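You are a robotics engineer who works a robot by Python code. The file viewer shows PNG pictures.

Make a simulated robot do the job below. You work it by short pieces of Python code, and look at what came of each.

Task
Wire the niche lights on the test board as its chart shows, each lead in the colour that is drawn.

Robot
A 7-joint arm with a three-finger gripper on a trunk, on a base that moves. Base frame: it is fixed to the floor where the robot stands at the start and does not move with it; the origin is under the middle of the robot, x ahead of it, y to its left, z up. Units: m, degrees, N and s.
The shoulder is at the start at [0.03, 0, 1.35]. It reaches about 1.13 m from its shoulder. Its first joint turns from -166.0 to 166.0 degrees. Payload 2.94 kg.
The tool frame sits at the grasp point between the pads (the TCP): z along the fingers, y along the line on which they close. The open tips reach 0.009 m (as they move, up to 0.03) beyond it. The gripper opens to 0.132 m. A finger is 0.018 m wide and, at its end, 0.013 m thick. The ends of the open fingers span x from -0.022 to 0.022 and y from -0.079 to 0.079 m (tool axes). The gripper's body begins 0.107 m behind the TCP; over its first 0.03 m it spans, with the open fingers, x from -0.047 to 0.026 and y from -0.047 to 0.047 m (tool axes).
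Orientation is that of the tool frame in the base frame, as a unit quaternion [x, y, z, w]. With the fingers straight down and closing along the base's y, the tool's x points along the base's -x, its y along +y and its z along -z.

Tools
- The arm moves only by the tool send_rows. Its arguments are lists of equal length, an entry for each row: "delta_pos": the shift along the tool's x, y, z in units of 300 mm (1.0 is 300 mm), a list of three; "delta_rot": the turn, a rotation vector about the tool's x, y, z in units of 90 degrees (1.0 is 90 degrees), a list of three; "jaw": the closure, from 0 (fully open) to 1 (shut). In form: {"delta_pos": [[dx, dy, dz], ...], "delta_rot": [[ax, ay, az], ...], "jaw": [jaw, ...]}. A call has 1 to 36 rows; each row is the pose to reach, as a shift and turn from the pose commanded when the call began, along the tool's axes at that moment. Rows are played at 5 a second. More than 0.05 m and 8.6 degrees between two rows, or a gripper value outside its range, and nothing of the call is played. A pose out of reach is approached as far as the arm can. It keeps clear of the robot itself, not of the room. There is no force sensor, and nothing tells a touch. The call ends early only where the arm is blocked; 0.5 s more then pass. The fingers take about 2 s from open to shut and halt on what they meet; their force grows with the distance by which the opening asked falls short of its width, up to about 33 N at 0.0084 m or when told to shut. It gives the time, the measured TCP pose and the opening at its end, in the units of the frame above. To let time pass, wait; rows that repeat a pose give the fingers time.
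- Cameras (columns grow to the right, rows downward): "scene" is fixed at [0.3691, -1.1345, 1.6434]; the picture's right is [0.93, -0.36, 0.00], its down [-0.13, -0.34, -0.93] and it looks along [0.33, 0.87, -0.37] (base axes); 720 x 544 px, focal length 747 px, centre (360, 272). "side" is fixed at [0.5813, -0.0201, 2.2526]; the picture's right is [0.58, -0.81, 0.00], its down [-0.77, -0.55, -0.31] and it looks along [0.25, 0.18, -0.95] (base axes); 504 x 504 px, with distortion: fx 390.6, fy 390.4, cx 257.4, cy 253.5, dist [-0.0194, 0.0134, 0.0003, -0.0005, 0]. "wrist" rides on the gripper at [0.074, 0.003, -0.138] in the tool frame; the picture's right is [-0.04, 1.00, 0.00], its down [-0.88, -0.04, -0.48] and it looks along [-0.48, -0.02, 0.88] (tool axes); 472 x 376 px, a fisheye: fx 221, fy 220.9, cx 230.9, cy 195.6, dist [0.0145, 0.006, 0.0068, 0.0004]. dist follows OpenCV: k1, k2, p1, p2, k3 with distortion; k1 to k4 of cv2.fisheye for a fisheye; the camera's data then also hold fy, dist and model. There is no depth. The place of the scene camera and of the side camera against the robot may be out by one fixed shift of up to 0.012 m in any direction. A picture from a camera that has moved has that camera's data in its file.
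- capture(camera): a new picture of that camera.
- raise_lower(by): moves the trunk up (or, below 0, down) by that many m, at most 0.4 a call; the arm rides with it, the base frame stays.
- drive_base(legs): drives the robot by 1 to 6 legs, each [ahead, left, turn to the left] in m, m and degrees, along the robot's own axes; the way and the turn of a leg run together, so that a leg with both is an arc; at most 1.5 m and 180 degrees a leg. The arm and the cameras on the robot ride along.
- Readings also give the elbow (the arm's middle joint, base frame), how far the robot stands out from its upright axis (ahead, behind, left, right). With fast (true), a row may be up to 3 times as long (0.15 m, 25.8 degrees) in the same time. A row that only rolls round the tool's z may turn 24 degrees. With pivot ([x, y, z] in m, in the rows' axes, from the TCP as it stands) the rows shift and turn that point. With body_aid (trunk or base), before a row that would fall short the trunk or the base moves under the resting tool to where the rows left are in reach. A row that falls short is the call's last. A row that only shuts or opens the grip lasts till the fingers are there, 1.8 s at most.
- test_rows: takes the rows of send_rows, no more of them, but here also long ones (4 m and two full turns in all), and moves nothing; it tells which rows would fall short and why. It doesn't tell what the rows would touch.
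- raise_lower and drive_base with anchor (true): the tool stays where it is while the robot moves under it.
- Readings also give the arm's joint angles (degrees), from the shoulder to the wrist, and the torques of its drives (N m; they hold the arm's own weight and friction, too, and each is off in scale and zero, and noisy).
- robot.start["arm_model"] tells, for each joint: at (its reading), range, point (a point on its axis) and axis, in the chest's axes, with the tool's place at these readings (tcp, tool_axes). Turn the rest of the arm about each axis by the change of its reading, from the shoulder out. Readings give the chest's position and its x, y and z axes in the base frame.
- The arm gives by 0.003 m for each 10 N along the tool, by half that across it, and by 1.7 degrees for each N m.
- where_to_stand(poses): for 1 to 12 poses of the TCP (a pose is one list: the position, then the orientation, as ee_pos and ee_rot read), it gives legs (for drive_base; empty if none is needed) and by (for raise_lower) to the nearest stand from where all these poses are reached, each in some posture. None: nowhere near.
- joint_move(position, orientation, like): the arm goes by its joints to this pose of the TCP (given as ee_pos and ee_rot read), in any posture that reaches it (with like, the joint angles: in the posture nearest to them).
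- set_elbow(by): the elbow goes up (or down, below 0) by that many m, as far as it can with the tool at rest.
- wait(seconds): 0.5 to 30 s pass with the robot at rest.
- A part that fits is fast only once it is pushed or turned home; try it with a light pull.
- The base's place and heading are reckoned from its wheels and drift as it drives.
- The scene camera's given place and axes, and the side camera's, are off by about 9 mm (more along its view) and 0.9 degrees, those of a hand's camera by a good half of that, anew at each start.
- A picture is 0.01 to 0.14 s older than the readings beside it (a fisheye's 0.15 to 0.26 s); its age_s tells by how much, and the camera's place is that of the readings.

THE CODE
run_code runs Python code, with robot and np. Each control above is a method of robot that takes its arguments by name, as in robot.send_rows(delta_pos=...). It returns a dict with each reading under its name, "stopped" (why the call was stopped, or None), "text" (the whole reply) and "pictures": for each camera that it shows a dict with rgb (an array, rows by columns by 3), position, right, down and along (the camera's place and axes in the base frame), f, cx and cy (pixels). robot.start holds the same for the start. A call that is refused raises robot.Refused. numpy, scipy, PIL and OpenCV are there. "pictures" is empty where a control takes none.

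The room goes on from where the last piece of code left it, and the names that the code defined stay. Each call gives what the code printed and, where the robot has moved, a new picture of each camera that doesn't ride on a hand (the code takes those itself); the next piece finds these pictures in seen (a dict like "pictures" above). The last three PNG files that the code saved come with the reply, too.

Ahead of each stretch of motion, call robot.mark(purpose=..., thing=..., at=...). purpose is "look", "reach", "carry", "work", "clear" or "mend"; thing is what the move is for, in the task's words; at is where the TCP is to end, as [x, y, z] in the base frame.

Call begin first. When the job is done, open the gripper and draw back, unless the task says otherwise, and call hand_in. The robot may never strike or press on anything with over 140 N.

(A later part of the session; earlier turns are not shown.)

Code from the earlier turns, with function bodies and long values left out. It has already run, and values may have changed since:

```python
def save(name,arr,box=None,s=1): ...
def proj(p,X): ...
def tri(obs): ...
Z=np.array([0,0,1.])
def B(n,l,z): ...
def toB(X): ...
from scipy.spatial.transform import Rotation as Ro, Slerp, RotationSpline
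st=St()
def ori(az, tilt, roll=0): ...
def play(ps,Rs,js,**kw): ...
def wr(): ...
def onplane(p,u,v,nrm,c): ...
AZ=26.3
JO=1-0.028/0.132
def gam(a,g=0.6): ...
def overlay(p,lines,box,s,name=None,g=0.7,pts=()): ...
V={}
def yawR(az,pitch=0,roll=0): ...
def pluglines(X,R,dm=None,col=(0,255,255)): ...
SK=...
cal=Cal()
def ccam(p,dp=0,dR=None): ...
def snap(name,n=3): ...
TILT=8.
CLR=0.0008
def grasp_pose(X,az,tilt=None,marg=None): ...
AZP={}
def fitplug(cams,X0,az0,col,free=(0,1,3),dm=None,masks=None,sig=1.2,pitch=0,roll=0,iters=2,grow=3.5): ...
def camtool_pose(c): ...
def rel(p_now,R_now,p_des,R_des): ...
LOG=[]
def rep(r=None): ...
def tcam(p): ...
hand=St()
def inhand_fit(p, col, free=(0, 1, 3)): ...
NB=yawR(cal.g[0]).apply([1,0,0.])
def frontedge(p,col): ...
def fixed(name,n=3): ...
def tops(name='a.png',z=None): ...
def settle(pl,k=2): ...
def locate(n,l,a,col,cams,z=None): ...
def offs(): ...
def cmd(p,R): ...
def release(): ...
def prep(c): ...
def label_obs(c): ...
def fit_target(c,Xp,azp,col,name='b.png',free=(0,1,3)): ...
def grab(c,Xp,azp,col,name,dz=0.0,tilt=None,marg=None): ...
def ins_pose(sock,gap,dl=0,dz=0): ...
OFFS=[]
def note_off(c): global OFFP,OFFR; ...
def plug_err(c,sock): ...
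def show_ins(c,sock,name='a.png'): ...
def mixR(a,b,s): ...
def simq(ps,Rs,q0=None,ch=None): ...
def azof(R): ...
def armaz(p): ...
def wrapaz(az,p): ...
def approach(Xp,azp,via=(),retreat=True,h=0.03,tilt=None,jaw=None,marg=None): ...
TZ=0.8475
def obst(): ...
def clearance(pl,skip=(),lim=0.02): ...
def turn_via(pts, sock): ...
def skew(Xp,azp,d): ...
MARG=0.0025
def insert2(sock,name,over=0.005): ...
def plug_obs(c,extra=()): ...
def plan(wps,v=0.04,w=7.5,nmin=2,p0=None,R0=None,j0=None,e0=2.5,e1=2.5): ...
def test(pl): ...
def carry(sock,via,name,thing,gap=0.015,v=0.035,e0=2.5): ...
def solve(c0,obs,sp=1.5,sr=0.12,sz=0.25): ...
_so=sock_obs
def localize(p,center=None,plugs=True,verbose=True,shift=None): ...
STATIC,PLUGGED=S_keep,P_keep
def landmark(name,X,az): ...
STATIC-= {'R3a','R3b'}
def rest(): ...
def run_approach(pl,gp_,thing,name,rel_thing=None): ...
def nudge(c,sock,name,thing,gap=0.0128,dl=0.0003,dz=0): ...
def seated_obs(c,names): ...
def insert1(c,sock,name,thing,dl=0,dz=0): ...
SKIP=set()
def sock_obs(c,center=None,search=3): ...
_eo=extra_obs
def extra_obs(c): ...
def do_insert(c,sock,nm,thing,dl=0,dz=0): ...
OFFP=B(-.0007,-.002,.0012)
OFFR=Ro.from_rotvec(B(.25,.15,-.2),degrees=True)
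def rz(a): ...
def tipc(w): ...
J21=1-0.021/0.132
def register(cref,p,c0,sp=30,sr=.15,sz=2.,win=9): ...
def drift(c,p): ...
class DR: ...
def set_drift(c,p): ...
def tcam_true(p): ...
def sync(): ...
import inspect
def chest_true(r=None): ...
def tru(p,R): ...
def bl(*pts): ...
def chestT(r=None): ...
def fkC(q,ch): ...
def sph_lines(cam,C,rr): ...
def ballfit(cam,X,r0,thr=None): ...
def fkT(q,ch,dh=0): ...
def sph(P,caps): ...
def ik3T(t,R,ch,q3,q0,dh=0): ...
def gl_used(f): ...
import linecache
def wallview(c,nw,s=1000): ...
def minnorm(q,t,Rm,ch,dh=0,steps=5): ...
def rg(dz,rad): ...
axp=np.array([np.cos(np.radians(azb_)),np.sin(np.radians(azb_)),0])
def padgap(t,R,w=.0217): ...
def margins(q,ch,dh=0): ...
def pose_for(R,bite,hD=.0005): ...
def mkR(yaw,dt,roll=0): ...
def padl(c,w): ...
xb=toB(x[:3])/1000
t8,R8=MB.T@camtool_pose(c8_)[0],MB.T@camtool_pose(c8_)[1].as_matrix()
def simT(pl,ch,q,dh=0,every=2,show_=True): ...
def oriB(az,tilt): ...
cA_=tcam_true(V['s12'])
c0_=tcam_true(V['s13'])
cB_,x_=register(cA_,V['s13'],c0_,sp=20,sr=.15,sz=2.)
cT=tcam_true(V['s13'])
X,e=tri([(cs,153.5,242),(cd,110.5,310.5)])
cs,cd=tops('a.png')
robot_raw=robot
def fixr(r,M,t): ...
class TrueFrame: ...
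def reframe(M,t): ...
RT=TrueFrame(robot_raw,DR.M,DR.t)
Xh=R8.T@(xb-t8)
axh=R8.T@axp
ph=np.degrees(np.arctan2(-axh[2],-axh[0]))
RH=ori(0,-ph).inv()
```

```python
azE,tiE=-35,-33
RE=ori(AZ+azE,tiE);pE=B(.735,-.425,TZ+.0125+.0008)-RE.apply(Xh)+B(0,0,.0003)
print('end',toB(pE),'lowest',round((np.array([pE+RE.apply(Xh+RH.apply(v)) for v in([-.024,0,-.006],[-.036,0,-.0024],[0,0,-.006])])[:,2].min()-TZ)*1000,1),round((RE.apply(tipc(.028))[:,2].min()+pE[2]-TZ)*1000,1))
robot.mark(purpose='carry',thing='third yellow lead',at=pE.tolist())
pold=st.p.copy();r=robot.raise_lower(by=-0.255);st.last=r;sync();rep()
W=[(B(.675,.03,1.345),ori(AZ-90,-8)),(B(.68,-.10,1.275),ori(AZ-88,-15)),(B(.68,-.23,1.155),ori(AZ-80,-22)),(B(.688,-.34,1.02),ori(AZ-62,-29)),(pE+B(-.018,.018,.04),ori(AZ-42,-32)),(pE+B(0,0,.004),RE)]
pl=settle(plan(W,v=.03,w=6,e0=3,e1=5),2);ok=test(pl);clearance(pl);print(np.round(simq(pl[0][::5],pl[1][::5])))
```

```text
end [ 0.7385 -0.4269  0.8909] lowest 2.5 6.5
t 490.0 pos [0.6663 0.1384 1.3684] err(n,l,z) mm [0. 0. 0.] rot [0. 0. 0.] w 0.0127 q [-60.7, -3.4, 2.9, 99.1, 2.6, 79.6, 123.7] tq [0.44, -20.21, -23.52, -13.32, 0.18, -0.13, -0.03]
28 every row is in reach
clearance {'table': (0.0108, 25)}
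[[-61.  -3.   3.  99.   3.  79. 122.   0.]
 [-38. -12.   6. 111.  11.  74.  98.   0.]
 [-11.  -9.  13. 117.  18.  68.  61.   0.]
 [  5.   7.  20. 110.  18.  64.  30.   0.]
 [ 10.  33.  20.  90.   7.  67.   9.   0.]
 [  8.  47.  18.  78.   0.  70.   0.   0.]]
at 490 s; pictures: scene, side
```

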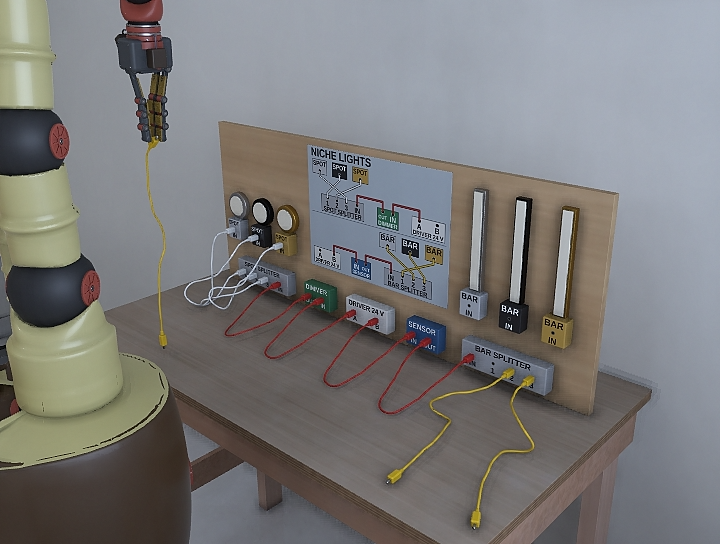

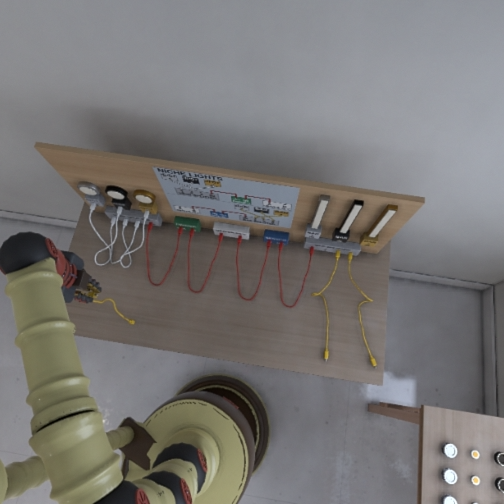

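```python
W[-1]=(pE,RE);pl=settle(plan(W,v=.03,w=6,e0=3,e1=5),1)
play(*pl);rep();rest();p=snap('t1',4);print(toB(p['ee']))
c=prep(ccam(p));pn_,Rn_=camtool_pose(c);print('lowest',round((np.array([pn_+Rn_.apply(Xh+RH.apply(v)) for v in([-.024,0,-.006],[-.036,0,-.0024],[0,0,-.006])])[:,2].min()-TZ)*1000,1))
overlay(c,pluglines(pn_+Rn_.apply(Xh),Rn_*RH),(0,0,472,376),3,'c.png',.7,pts=[(cal.P[k],(255,0,0)) for k in list(SK)+list(STATIC)])
```

```text
t 496.7 pos [ 0.7379 -0.4302  0.8882] err(n,l,z) mm [-0.6 -3.3 -2.7] rot [ 0.24 -0.17 -0.  ] w 0.0132 q [10.1, 44.8, 21.1, 77.4, 0.7, 69.4, 0.1] tq [0.58, -45.53, -31.8, -8.0, 0.1, 1.73, -0.07]
[ 0.738  -0.4302  0.8883]
lowest -0.5
at 497 s; pictures: scene, side, c.png
```

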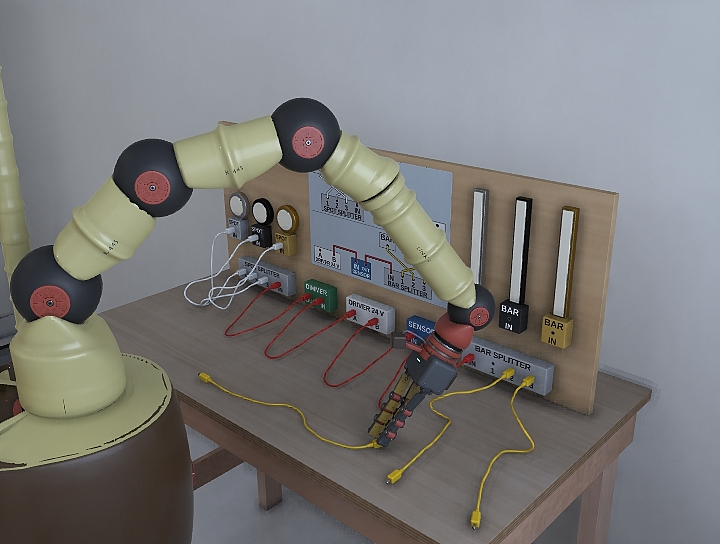

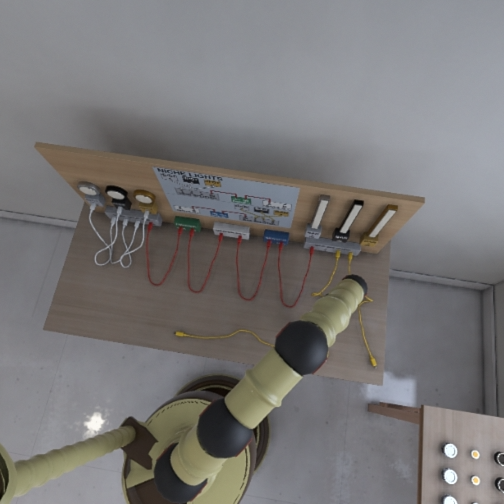

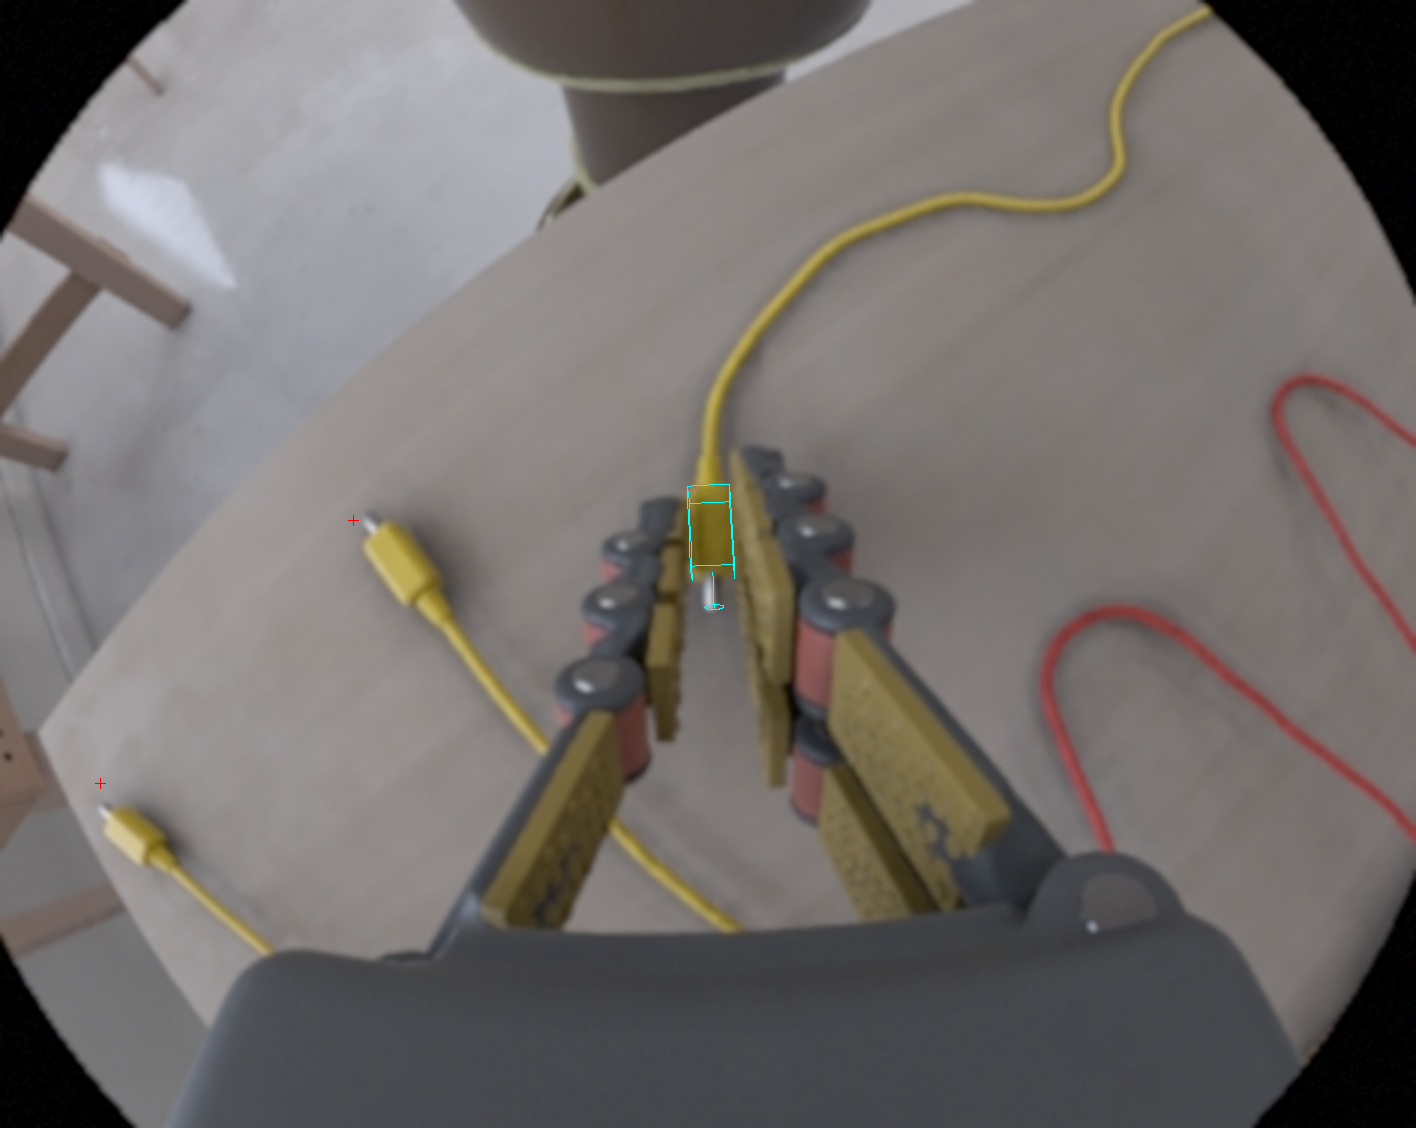

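```python
cs=fixed('scene',4);cd=fixed('side',4)
print({k:toB(cal.P[k]) for k in STATIC},{k:AZP[k]-AZ for k in STATIC})
X1,a1=locate(.652,-.671,-153,'Y',[cs,cd]);X2,a2=locate(.651,-.508,-177.5,'Y',[cs])
pn_,Rn_=camtool_pose(c)
overlay(cs,pluglines(pn_+Rn_.apply(Xh),Rn_*RH)+padl(c,.013),(340,400,430,490),10,'a.png',.8,pts=[(cal.P[k],(255,0,0)) for k in STATIC])
for k,uv in(('Y2f',(403/3,563/3)),('Y1f',(134/3,837/3))): print(k,toB(onplane(c,*uv,Z,cal.zp)))
print(toB(st.last['elbow']),toB(st.last['chest position']))
```

```text
{'Y2f': array([ 0.6506, -0.5083,  0.8535]), 'Y1f': array([ 0.6521, -0.6713,  0.8535])} {'Y2f': np.float64(-177.54299735760318), 'Y1f': np.float64(-152.84428463015138)}
plug [ 0.6522 -0.671   0.8535] -152.7 7.26
plug [ 0.6505 -0.5083  0.8535] -177.4 6.37
Y2f [ 0.6741 -0.5015  0.8535]
Y1f [ 0.6795 -0.6672  0.8535]
[ 0.6219 -0.3549  1.4259] [ 0.2873 -0.1302  1.2108]
at 497 s; pictures: a.png
```

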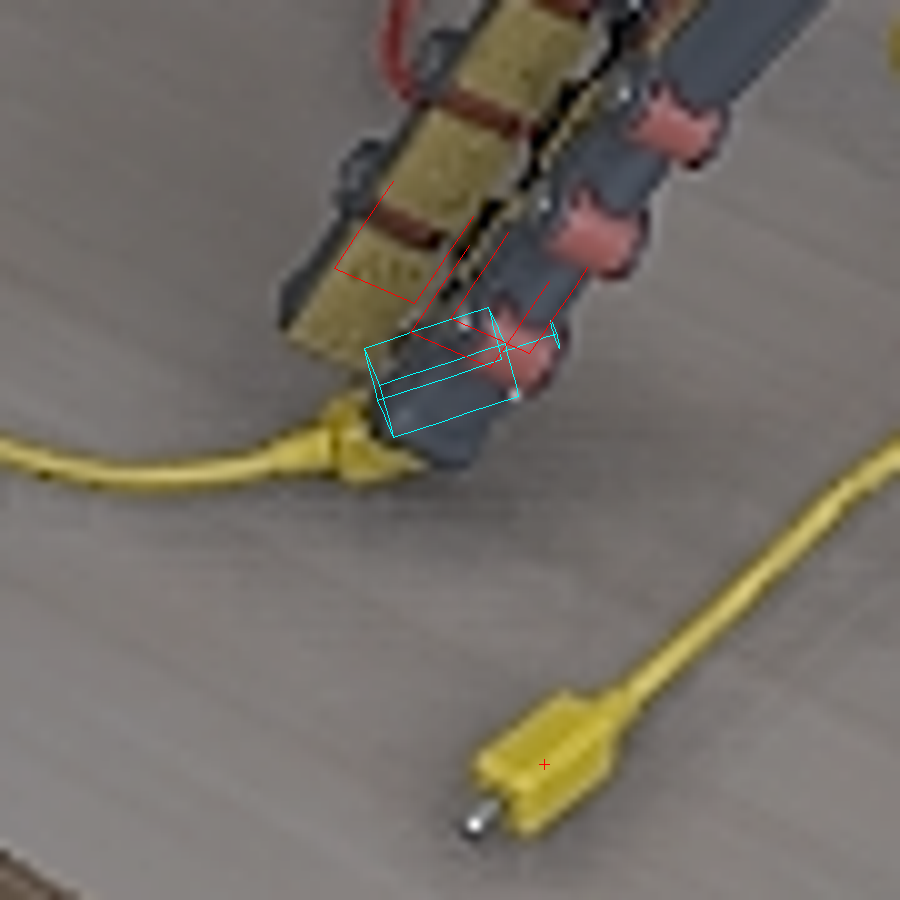

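```python
print(st.last['text'])
for t_,p_,R_,r_ in LOG[-4:]: print(t_,r_['robot x, y, heading'],r_['chest position'],np.round(r_['chest axes'],4).tolist(),r_['joint angles'])
for nm,r_ in(('lowered',LOG[-2][3]),('now',st.last)):
    print(nm,'fk off',np.round((toB(r_['ee_pos'])-fkC(np.array(r_['joint angles']),chestT(r_))[0])*1000,1))
print(RT.M,RT.t)
X,e=tri([(cs,*ballfit(cs,np.array(st.last['elbow'])+B(-.012,-.005,0),.055)[0]),(cd,302,347)]);print(toB(X),e)
P_=fkT(np.array(st.last['joint angles']),chestT())[2]
overlay(cd,sph_lines(cd,P_[[1,2,3,5]],[.062,.06,.055,.04]),(130,250,400,504),4,'b.png',.8);overlay(cs,sph_lines(cs,P_[[1,2,3,5]],[.062,.06,.055,.04]),(0,80,520,460),2,'a.png',.8)
```

```text
time: 497.2
ee_pos: [0.8522, -0.0587, 0.8883]
ee_rot: [0.072, 0.956, 0.024, -0.283]
gripper_width: 0.0132
joint angles: [10.0, 44.8, 21.1, 77.5, 0.6, 69.3, 0.1]
joint torques: [0.55, -45.66, -31.12, -7.59, 0.0, 1.69, -0.02]
elbow: [0.7148, -0.0426, 1.4259]
trunk travel left (down, up): [-0.274, 0.266]
robot x, y, heading: [0.3044, 0.0066, 2.0]
stands out: [0.745, 0.284, 0.272, 0.273]
chest position: [0.3152, 0.0106, 1.2108]
chest axes: [[0.9994, 0.0353, -0.0059], [-0.0353, 0.9994, 0.0], [0.0059, 0.0002, 1.0]]
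444.6 [0.5425, 1.0553, -34.4] [0.5533, 1.0502, 1.4641] [[0.8273, -0.5618, -0.004], [0.5618, 0.8273, -0.0003], [0.0035, -0.002, 1.0]] [7.8, 13.1, -17.9, 80.0, -13.5, 68.7, -158.8]
454.0 [0.5425, 1.0553, -34.4] [0.5481, 1.049, 1.4653] [[0.8273, -0.5618, -0.003], [0.5618, 0.8273, 0.0028], [0.0008, -0.004, 1.0]] [57.8, 25.9, -7.6, 73.5, -1.5, 90.3, -29.4]
490.0 [0.3044, 0.0066, 2.0] [0.3097, 0.0135, 1.2109] [[0.9994, 0.0353, -0.0017], [-0.0353, 0.9994, -0.0031], [0.0016, 0.0031, 1.0]] [-60.7, -3.4, 2.9, 99.1, 2.6, 79.6, 123.7]
496.7 [0.3044, 0.0066, 2.0] [0.3152, 0.0106, 1.2108] [[0.9994, 0.0353, -0.0059], [-0.0353, 0.9994, 0.0], [0.0059, 0.0003, 1.0]] [10.1, 44.8, 21.1, 77.4, 0.7, 69.4, 0.1]
lowered fk off [ 4.5 -3.7 -1.3]
now fk off [ 2.3 -3.6 -2. ]
[[ 0.9996  0.0291  0.    ]
 [-0.0291  0.9996  0.    ]
 [ 0.      0.      1.    ]] [-0.0109  0.0075  0.    ]
[ 0.603  -0.3635  1.4168] [0.0008, 0.0008]
at 497 s; pictures: b.png, a.png
```

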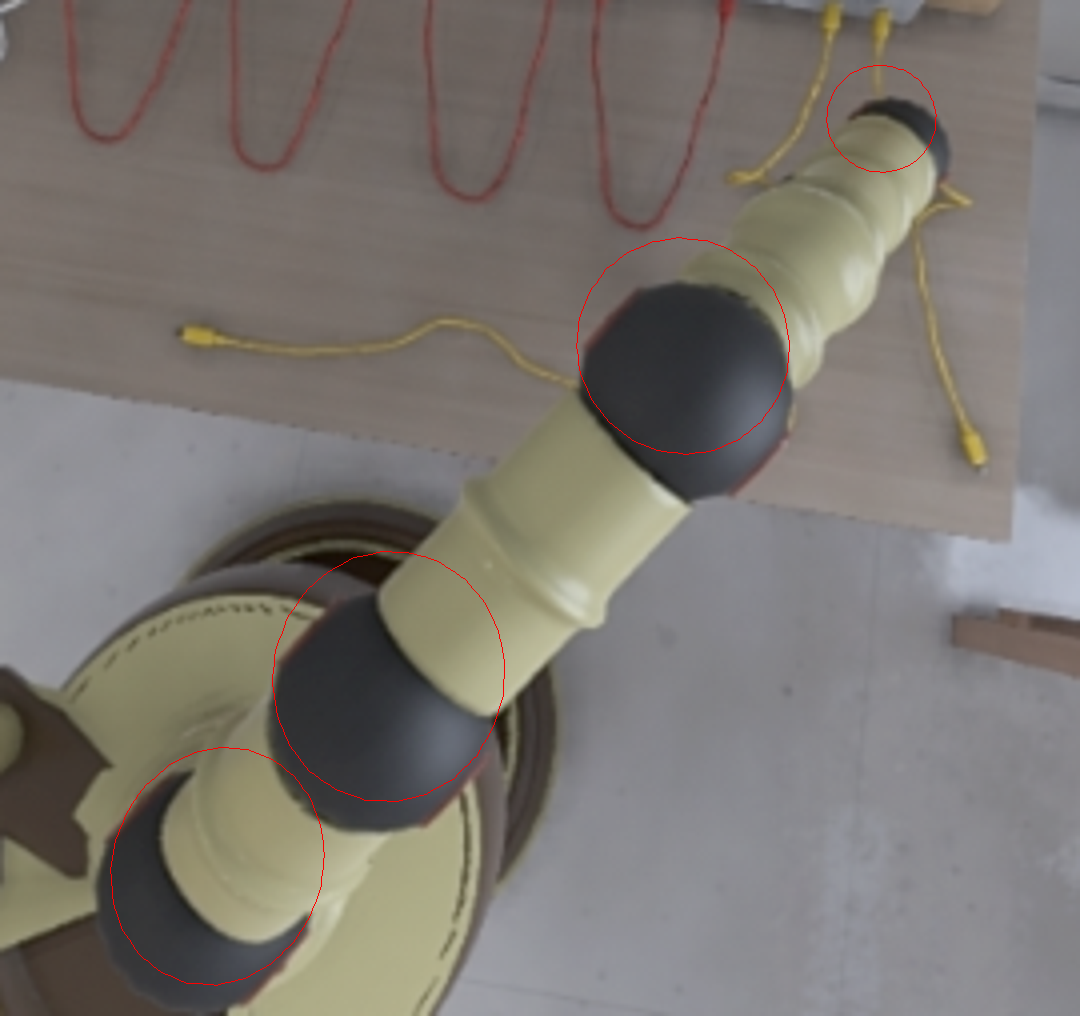

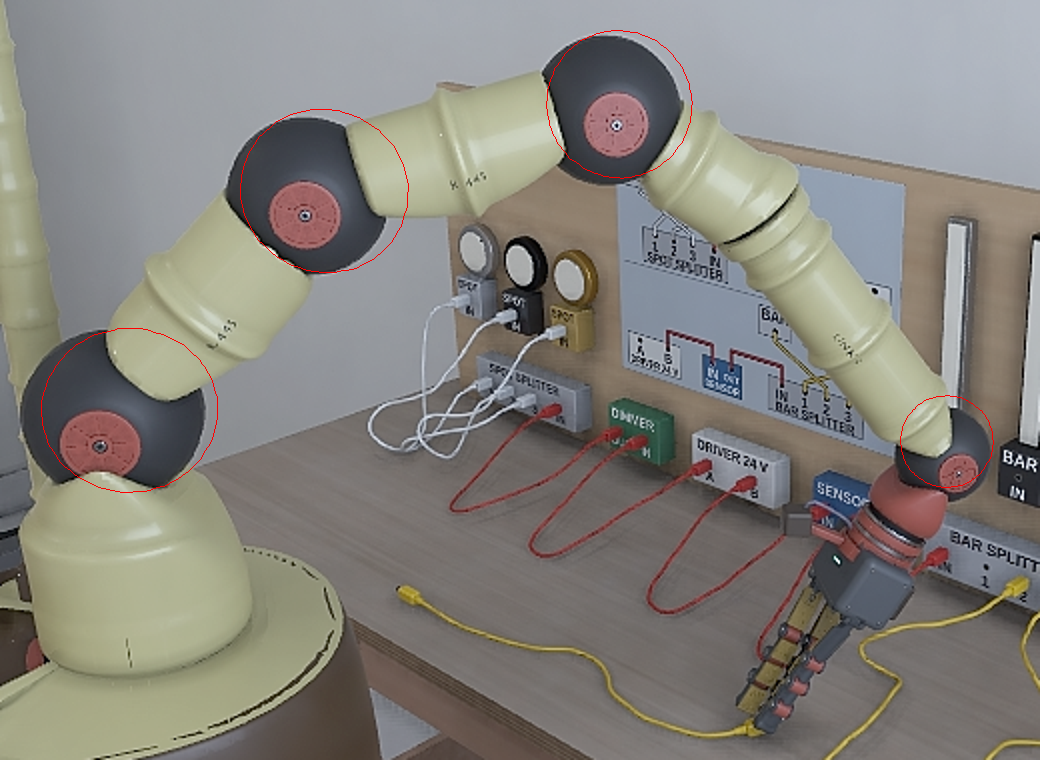

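```python
print(robot is robot_raw,type(robot))
RT.rb=robot;robot=RT;reframe(RT.M,RT.t)
def redrift(c,p,yaw=True):
    a,b,y=drift(c,p);M=rz(y if yaw else 0);t=b-M@a;t[2]=0;RT.t=M@RT.t+t;RT.M=M@RT.M;reframe(M,t);print('drift update',np.round(toB(b-a)*1000,1),round(y,2))
p=snap('t1',4);c0_=prep(ccam(p))
obs=[]
for k,uv in(('Y2f',(403/3,563/3)),('Y1f',(134/3,837/3))):
    X0_=onplane(c0_,*uv,Z,cal.zp)+yawR(AZP[k]).apply([.012,0,0]);x,e=fitplug([c0_],X0_,AZP[k],'Y',masks=[c0_['mask']],sig=1.45,iters=4)
    cen_=x[:3]/1000-yawR(x[3]).apply([.012,0,0]);print(k,np.round(toB(cen_-cal.P[k])*1000,1),round(x[3]-AZP[k],1),e);obs.append((k,cal.P[k],proj(c0_,cen_),.3))
c,x,sd,e=solve(c0_,obs,sp=5,sr=.12,sz=.4);print(toB(x[:3]),x[3:],sd,e)
overlay(c,[],(0,0,472,376),2,'c.png',.7,pts=[(cal.P[k],(255,0,0)) for k in list(SK)+list(STATIC)])
```

```text
True <class '__main__.Robot'>
Y2f [ 1.1 -1.7  0. ] -1.0 4.45
Y1f [ 0.2 -3.5  0. ] 0.3 3.58
[-2.1393  1.46   -1.749 ] [0.0204 0.0081 0.2663] [0.5296 0.5347 0.9288 0.1177 0.1197 0.1622] [[ 0.0514  0.0383]
 [-0.0811 -0.032 ]]
at 497 s; pictures: c.png
```

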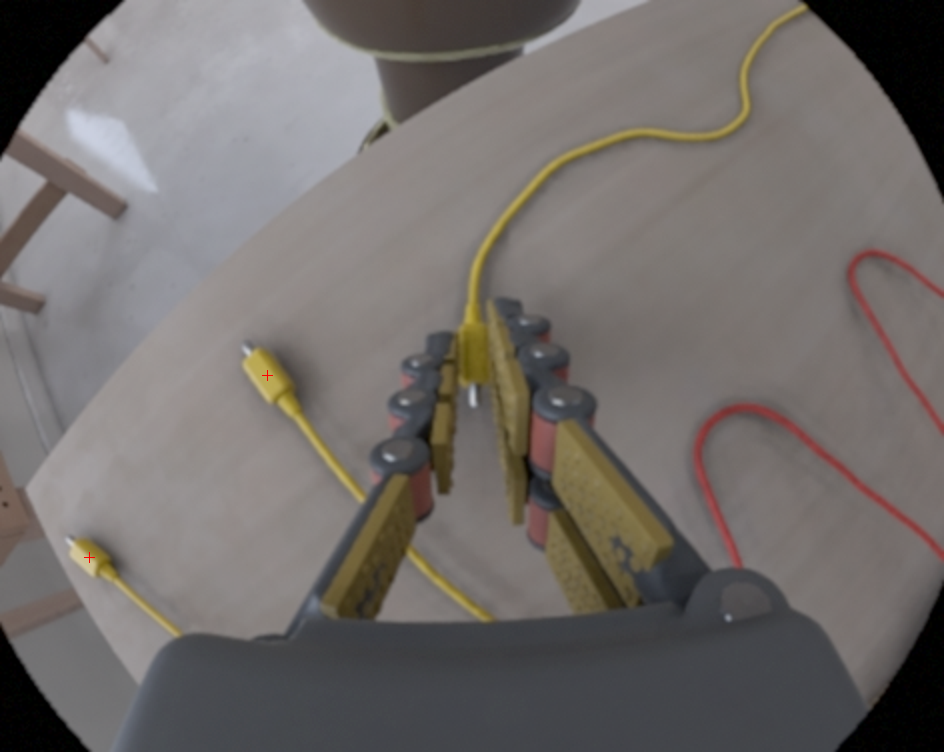

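```python
robot=RT
redrift(c,p,yaw=False)
robot.mark(purpose='clear',thing='third yellow lead',at=st.p.tolist())
release();rest();rep();p=snap('t2',4);c=localize(p)
pn_,Rn_=camtool_pose(c);X0_=pn_+Rn_.apply(Xh);X0_[2]=cal.zp
Xp,azp=fit_target(c,X0_,azof(Rn_),'Y');print(toB(Xp),azp-AZ)
save('c.png',gam(p['rgb'],.8),None,2)
```

```text
drift update [-2.1  1.5 -1.7] 0.27
t 498.8 pos [ 0.7169 -0.4383  0.8887] err(n,l,z) mm [-0.3 -3.2 -2.2] rot [ 0.3  -0.08  0.  ] w 0.0275 q [10.0, 44.8, 21.0, 77.4, 0.6, 69.5, 0.2] tq [0.45, -45.64, -31.14, -7.45, 0.05, 1.77, -0.03]
loc [ 0.47  0.15 -0.95] [0.07 0.02 0.16] sd [0.46 0.46 0.7 ]
Y2f(0.1,0.0) Y1f(-0.2,0.0)
target moved [ 0.2 -2.8  0. ] -14.6 fit 4.37 [0. 0.]
[ 0.7137 -0.4391  0.8535] -50.81495090505068
at 499 s; pictures: scene, side, b.png, c.png
```

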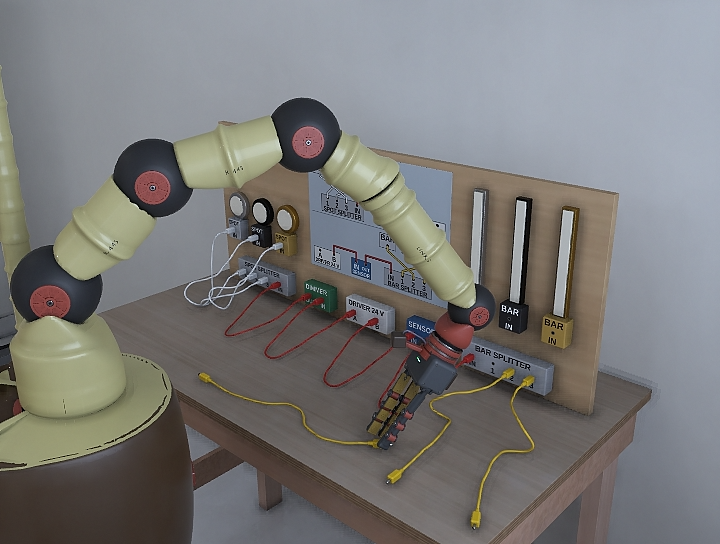

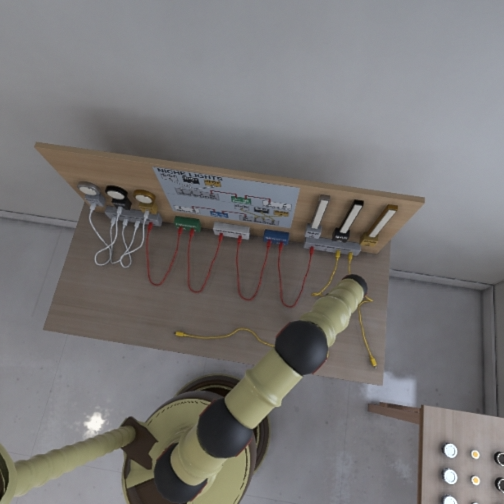

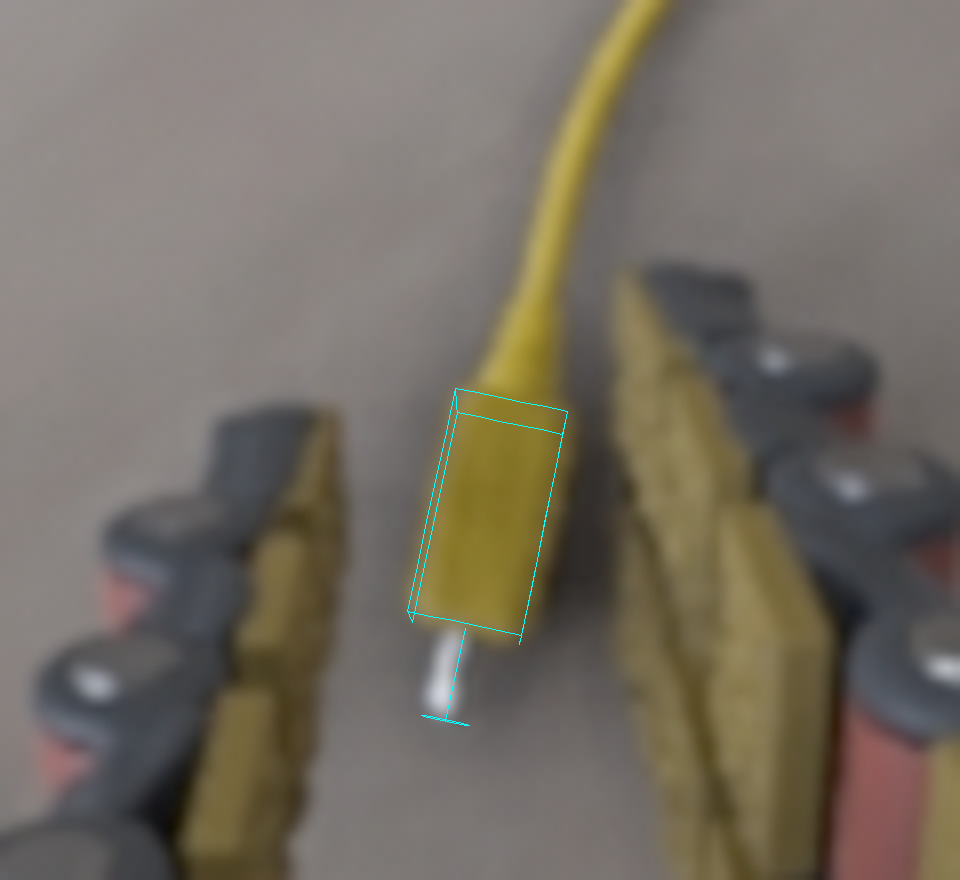

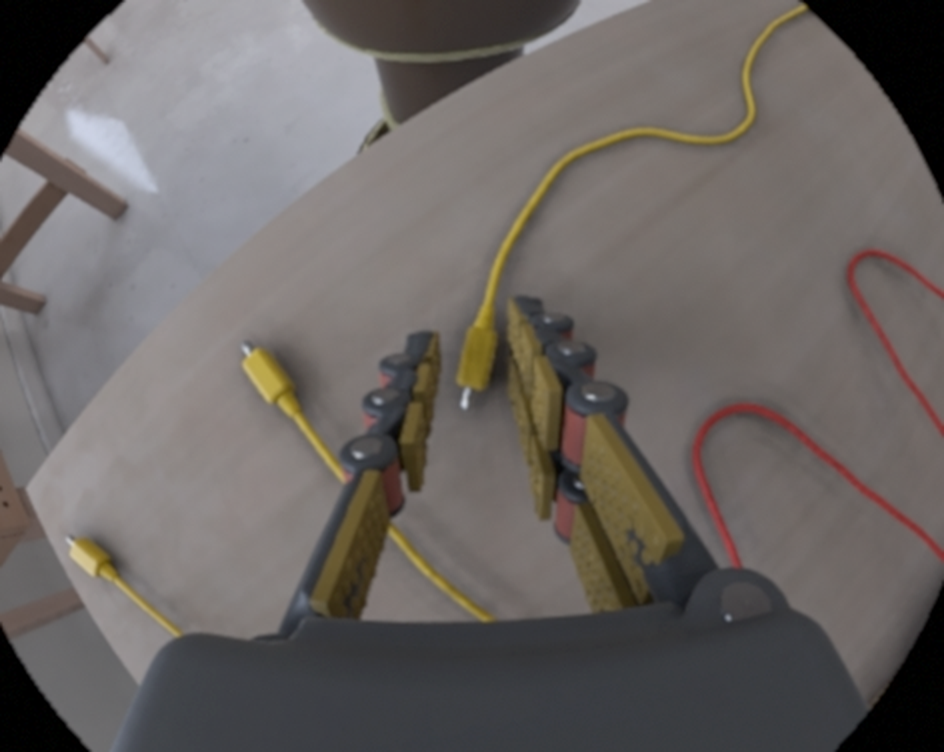

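```python
robot=RT
k_=0
for i in range(175,60,-1):
    s_=''.join(linecache.getlines('code%d'%i))
    if 'grab(' in s_ and 'def grab' not in s_:
        print('--- code',i);print(s_[:1100]);k_+=1
        if k_>=4: break
x,e=fitplug([c],Xp,azp,'Y',masks=[c['mask']],sig=1.45,free=(0,1,3,5),iters=3);print(toB(x[:3]),x[3]-AZ,x[4:6],e)
print([(np.round(a,3).tolist(),np.round(b,1).tolist(),np.round(c__,2).tolist()) for a,b,c__ in OFFS if a[1]<-.38])
```

```text
--- code 139
c=grab(c,*skew(Xp,azp,0),'W','q2',dz=0.0003,marg=0.002)
--- code 133
STATIC.discard('W1f')
c=grab(c,*skew(Xp,azp,0),'W','p2',dz=-0.0005,marg=0.0028)
--- code 127
c=grab(c,*skew(Xp,azp,0),'W','o2',dz=-0.0004,marg=0.0028)
--- code 118
c=grab(c,*skew(Xp,azp,-1),'R','n2',dz=-0.0008,marg=0.0025)
[ 713.7354 -439.1293  853.5118] -50.81689383184883 [ 0.     -0.0765] 4.37
[([0.793, -0.386, 0.908], [-0.9, -0.8, 1.1], [0.16, 0.06, -0.03]), ([0.789, -0.381, 0.881], [-0.9, -0.8, 1.2], [-0.05, -0.07, 0.02]), ([0.976, -0.41, 0.93], [0.4, -1.2, -0.2], [0.09, 0.29, -0.11]), ([0.765, -0.418, 0.909], [-1.2, -0.5, 1.2], [0.09, 0.17, -0.34]), ([0.761, -0.413, 0.881], [-0.2, -1.1, 0.9], [-0.0, -0.27, -0.26]), ([0.975, -0.549, 0.928], [0.7, -2.6, 0.7], [0.17, 0.15, 0.13]), ([0.75, -0.509, 0.911], [0.8, -1.1, -0.8], [-0.13, -0.03, -0.21]), ([0.977, -0.506, 0.929], [0.9, -1.3, 0.5], [0.15, 0.04, -0.05])]
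at 499 s; pictures: none, as the robot has not moved
```

```python
robot=RT
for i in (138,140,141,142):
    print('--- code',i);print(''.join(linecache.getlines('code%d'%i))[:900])
note_off(c)
gp_,gR=grasp_pose(Xp,azp-1,marg=.0028);pre=cmd(gp_-gR.apply([0,0,.018]),gR)
Rm_=mixR(st.R,pre[1],.5);tipA=st.p+st.R.apply([0,0,.029]);tipB=pre[0]+pre[1].apply([0,0,.029])
pl=settle(plan([((tipA+tipB)/2+[0,0,.005]-Rm_.apply([0,0,.029]),Rm_,JO),(pre[0],pre[1],JO)],v=.02,w=6.5),1);clearance(pl)
if test(pl):
    c=run_approach(pl,gp_,'third yellow lead','t3');Xp,azp=fit_target(c,Xp,azp,'Y');print(toB(Xp),azp-AZ)
```

```text
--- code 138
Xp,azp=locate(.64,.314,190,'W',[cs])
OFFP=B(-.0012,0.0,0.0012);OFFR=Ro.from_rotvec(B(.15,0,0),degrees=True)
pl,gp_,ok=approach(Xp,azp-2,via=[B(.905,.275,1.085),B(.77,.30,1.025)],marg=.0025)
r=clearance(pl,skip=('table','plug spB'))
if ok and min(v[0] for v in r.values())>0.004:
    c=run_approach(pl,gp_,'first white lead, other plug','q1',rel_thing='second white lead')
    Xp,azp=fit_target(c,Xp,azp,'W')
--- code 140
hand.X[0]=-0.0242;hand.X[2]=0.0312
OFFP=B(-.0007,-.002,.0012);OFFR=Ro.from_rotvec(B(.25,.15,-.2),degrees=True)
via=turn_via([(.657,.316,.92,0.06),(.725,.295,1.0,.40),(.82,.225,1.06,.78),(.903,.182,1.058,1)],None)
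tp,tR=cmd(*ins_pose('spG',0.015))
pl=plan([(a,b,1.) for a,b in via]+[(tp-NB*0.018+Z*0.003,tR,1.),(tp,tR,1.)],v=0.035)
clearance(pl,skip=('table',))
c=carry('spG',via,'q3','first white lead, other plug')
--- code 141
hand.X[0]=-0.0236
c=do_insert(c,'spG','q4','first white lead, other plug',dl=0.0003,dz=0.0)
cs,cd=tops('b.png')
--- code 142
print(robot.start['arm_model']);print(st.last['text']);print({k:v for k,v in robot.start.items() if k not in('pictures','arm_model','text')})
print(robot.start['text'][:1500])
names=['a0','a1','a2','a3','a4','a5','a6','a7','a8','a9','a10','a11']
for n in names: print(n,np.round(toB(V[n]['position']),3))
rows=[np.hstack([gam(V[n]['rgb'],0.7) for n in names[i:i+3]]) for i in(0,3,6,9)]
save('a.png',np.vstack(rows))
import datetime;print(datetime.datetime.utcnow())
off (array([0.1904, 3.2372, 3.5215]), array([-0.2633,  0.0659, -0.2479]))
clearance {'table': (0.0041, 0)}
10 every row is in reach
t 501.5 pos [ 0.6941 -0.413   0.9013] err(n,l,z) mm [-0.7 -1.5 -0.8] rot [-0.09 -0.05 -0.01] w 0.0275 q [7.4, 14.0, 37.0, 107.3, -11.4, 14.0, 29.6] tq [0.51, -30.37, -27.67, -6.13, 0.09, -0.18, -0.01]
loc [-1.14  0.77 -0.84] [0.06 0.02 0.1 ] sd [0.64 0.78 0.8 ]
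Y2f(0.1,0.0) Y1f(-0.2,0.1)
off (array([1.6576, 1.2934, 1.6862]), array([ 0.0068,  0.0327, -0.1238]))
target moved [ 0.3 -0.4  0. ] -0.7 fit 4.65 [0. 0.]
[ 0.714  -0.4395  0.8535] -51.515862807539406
at 501 s; pictures: scene, side, a.png, b.png
```

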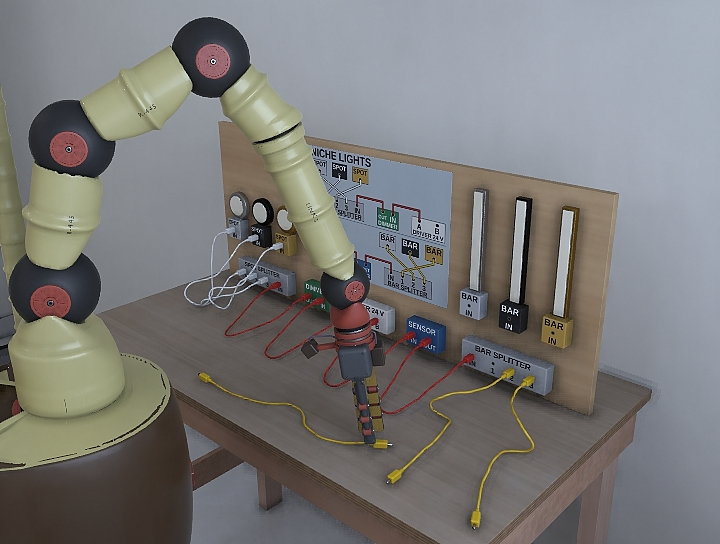

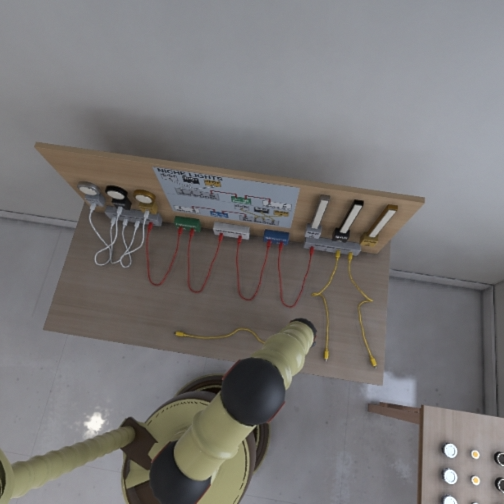

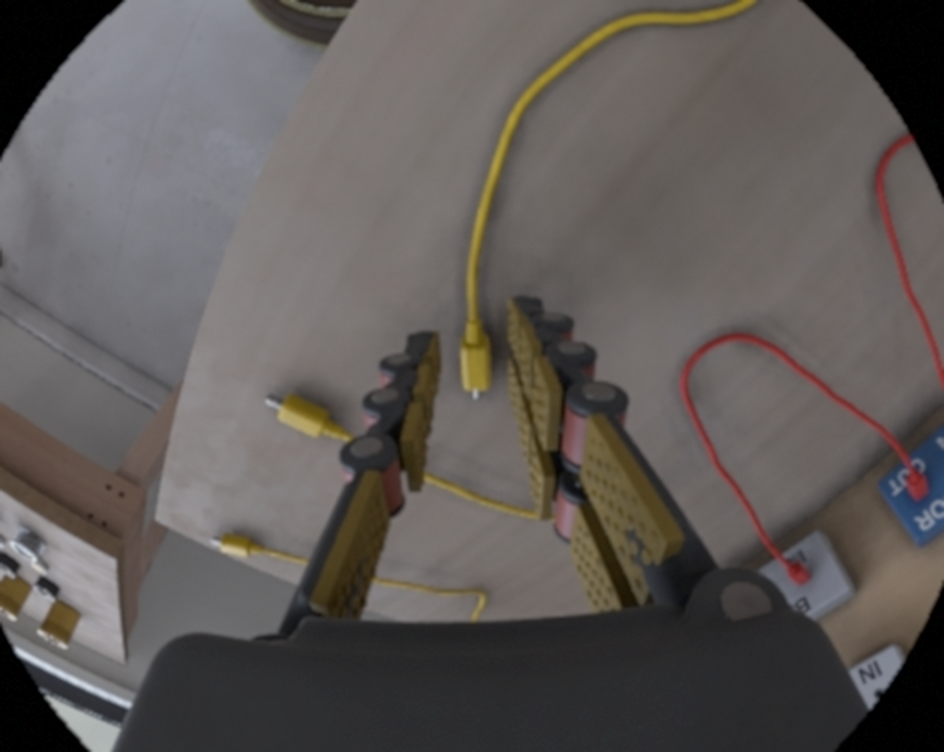

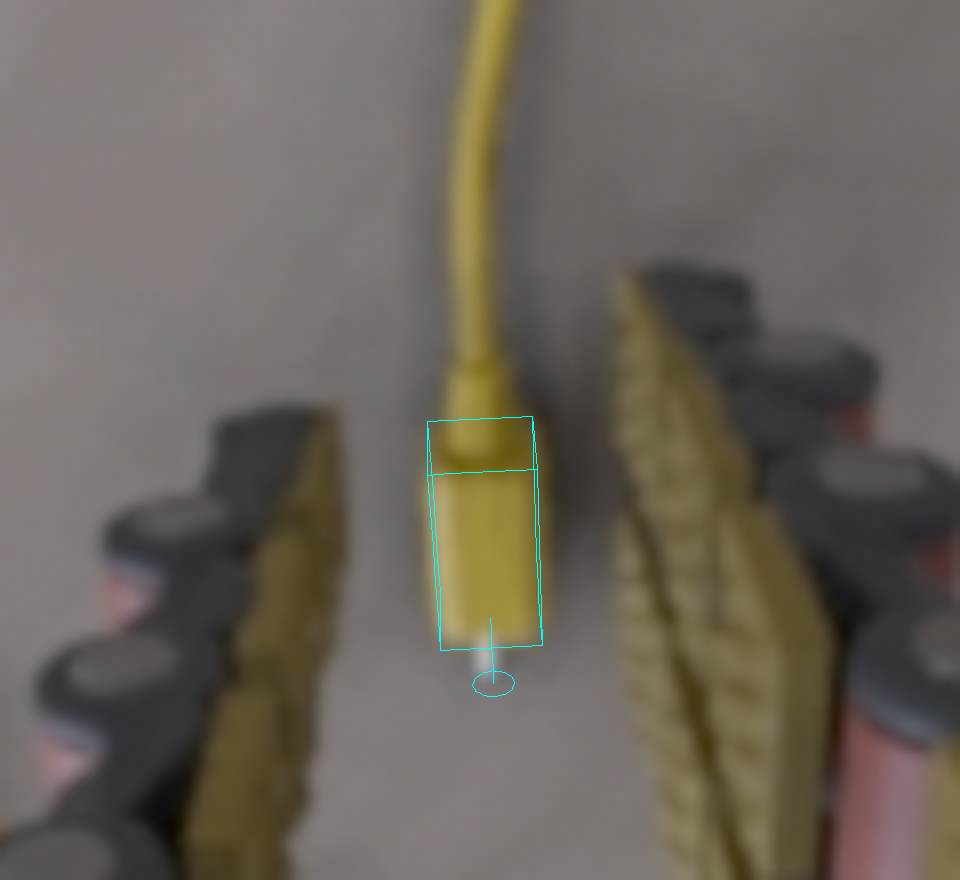

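```python
robot=RT
robot.mark(purpose='reach',thing='third yellow lead',at=grasp_pose(Xp,azp)[0].tolist())
c=grab(c,*skew(Xp,azp,0),'Y','t4',dz=-0.0007,marg=0.0028)
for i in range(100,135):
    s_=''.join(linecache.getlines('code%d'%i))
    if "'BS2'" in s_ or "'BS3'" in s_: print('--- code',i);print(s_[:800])
```

```text
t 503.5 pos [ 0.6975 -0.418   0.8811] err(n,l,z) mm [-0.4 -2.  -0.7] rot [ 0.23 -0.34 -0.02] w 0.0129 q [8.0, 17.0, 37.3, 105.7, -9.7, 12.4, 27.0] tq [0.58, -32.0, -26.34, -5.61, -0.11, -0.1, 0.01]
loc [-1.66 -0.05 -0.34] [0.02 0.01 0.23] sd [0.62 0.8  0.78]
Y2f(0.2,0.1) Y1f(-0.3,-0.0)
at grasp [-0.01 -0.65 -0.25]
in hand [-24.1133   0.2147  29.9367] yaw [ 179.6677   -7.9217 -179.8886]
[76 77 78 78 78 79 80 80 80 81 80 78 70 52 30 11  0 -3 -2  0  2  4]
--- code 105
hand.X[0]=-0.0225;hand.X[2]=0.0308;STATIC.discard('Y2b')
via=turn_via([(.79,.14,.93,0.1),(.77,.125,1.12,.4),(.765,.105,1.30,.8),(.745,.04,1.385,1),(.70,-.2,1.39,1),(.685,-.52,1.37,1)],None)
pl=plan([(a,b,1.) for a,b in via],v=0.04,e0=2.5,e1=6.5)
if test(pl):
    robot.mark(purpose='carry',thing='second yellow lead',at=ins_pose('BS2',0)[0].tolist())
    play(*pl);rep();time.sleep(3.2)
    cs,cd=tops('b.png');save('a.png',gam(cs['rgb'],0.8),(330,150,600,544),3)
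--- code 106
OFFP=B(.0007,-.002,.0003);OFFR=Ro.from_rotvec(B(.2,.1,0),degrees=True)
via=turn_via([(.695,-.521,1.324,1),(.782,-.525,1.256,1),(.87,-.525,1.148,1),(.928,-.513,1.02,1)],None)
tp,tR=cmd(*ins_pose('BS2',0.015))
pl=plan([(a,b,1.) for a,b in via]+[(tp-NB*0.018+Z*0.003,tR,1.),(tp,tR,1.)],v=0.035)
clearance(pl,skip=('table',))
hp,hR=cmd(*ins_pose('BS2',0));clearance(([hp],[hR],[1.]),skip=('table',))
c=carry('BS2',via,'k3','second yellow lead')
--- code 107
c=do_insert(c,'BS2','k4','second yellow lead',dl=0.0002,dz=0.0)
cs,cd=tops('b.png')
at 504 s; pictures: scene, side, a.png
```

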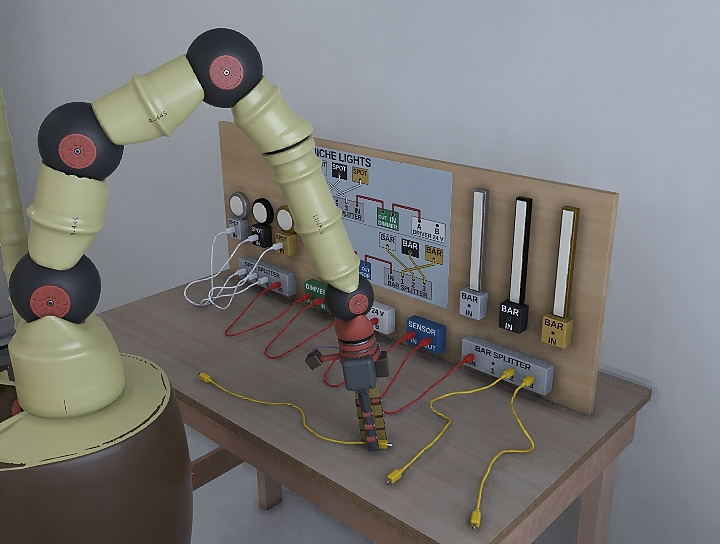

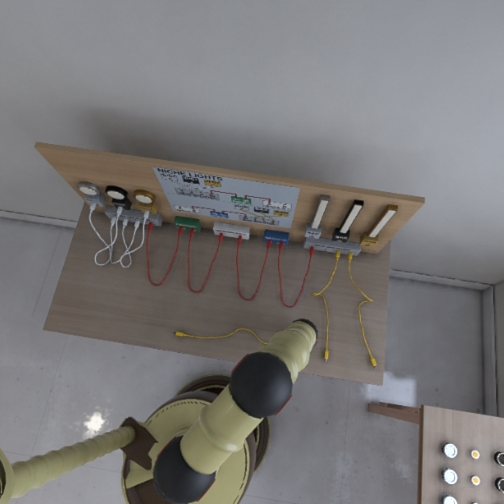

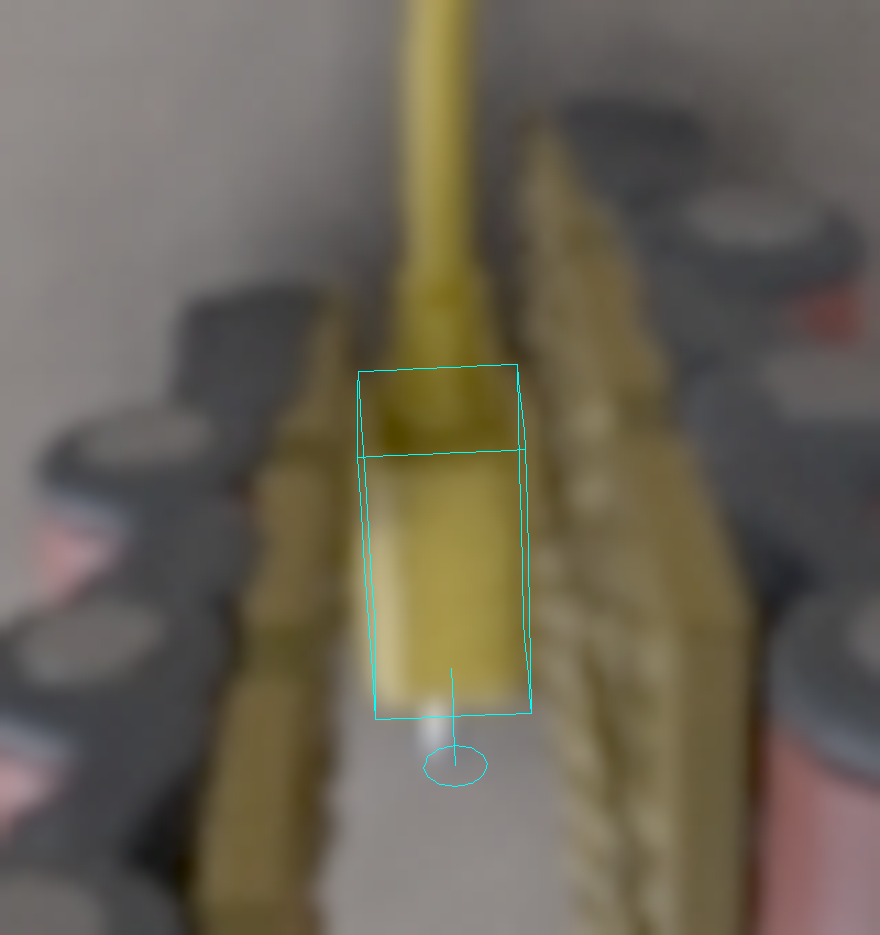

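```python
robot=RT
hand.X[0]=-0.0236;hand.X[2]=0.0303
OFFP=B(.0022,.0008,.0006);OFFR=Ro.from_rotvec(B(.1,.1,-.1),degrees=True)
via=turn_via([(.708,-.424,.915,0.1),(.79,-.448,.958,.6),(.89,-.459,.952,1)],None)
tp,tR=cmd(*ins_pose('BS1',0.015))
pl=plan([(a,b,1.) for a,b in via]+[(tp-NB*0.018+Z*0.003,tR,1.),(tp,tR,1.)],v=0.035)
clearance(pl,skip=('table',))
hp,hR=cmd(*ins_pose('BS1',0));clearance(([hp],[hR],[1.]),skip=('table',))
c=carry('BS1',via,'t5','third yellow lead',v=.03)
```

```text
clearance {'plug BS2': (0.0182, 11), 'BS': (0.019, 11), 'barB': (0.0163, 11)}
clearance {'BS': (0.004, 0), 'barS': (0.014, 0), 'barB': (0.0098, 0), 'barBlamp': (0.0101, 0), 'plug BSIN': (0.0191, 0), 'plug BS2': (0.0163, 0)}
15 every row is in reach
t 507.2 pos [ 0.9794 -0.4623  0.9274] err(n,l,z) mm [ 0.8 -2.9 -1.5] rot [ 0.03  0.11 -0.31] w 0.0129 q [0.9, 44.6, 18.8, 67.0, 5.4, 42.6, -30.1] tq [0.7, -49.92, -36.66, -11.39, 0.22, -0.12, 0.0]
loc [-3.05  2.31 -0.  ] [ 0.1  -0.02  0.25] sd [0.15 0.14 0.13]
BS1(-0.0,-0.1) barG(0.1,0.0) SENIN_t(0.1,0.2) SENIN_b(-0.4,-0.4) SENOUT_t(0.1,0.2) BS3_t(-0.0,-0.0) barG_b(-0.1,0.0)
off (array([2.4565, 0.4025, 1.6665]), array([-0.1081, -0.0283,  0.037 ]))
plug from home (n,l,z) mm [-15.32   0.43  -1.13] angle [ 0.21  0.13 -0.14]
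[ 42  42  44  44  46  47  50  51  52  54  54  51  42  28  11  -1  -7  -9 -10 -10 -10 -10]
at 507 s; pictures: scene, side, a.png, b.png
```

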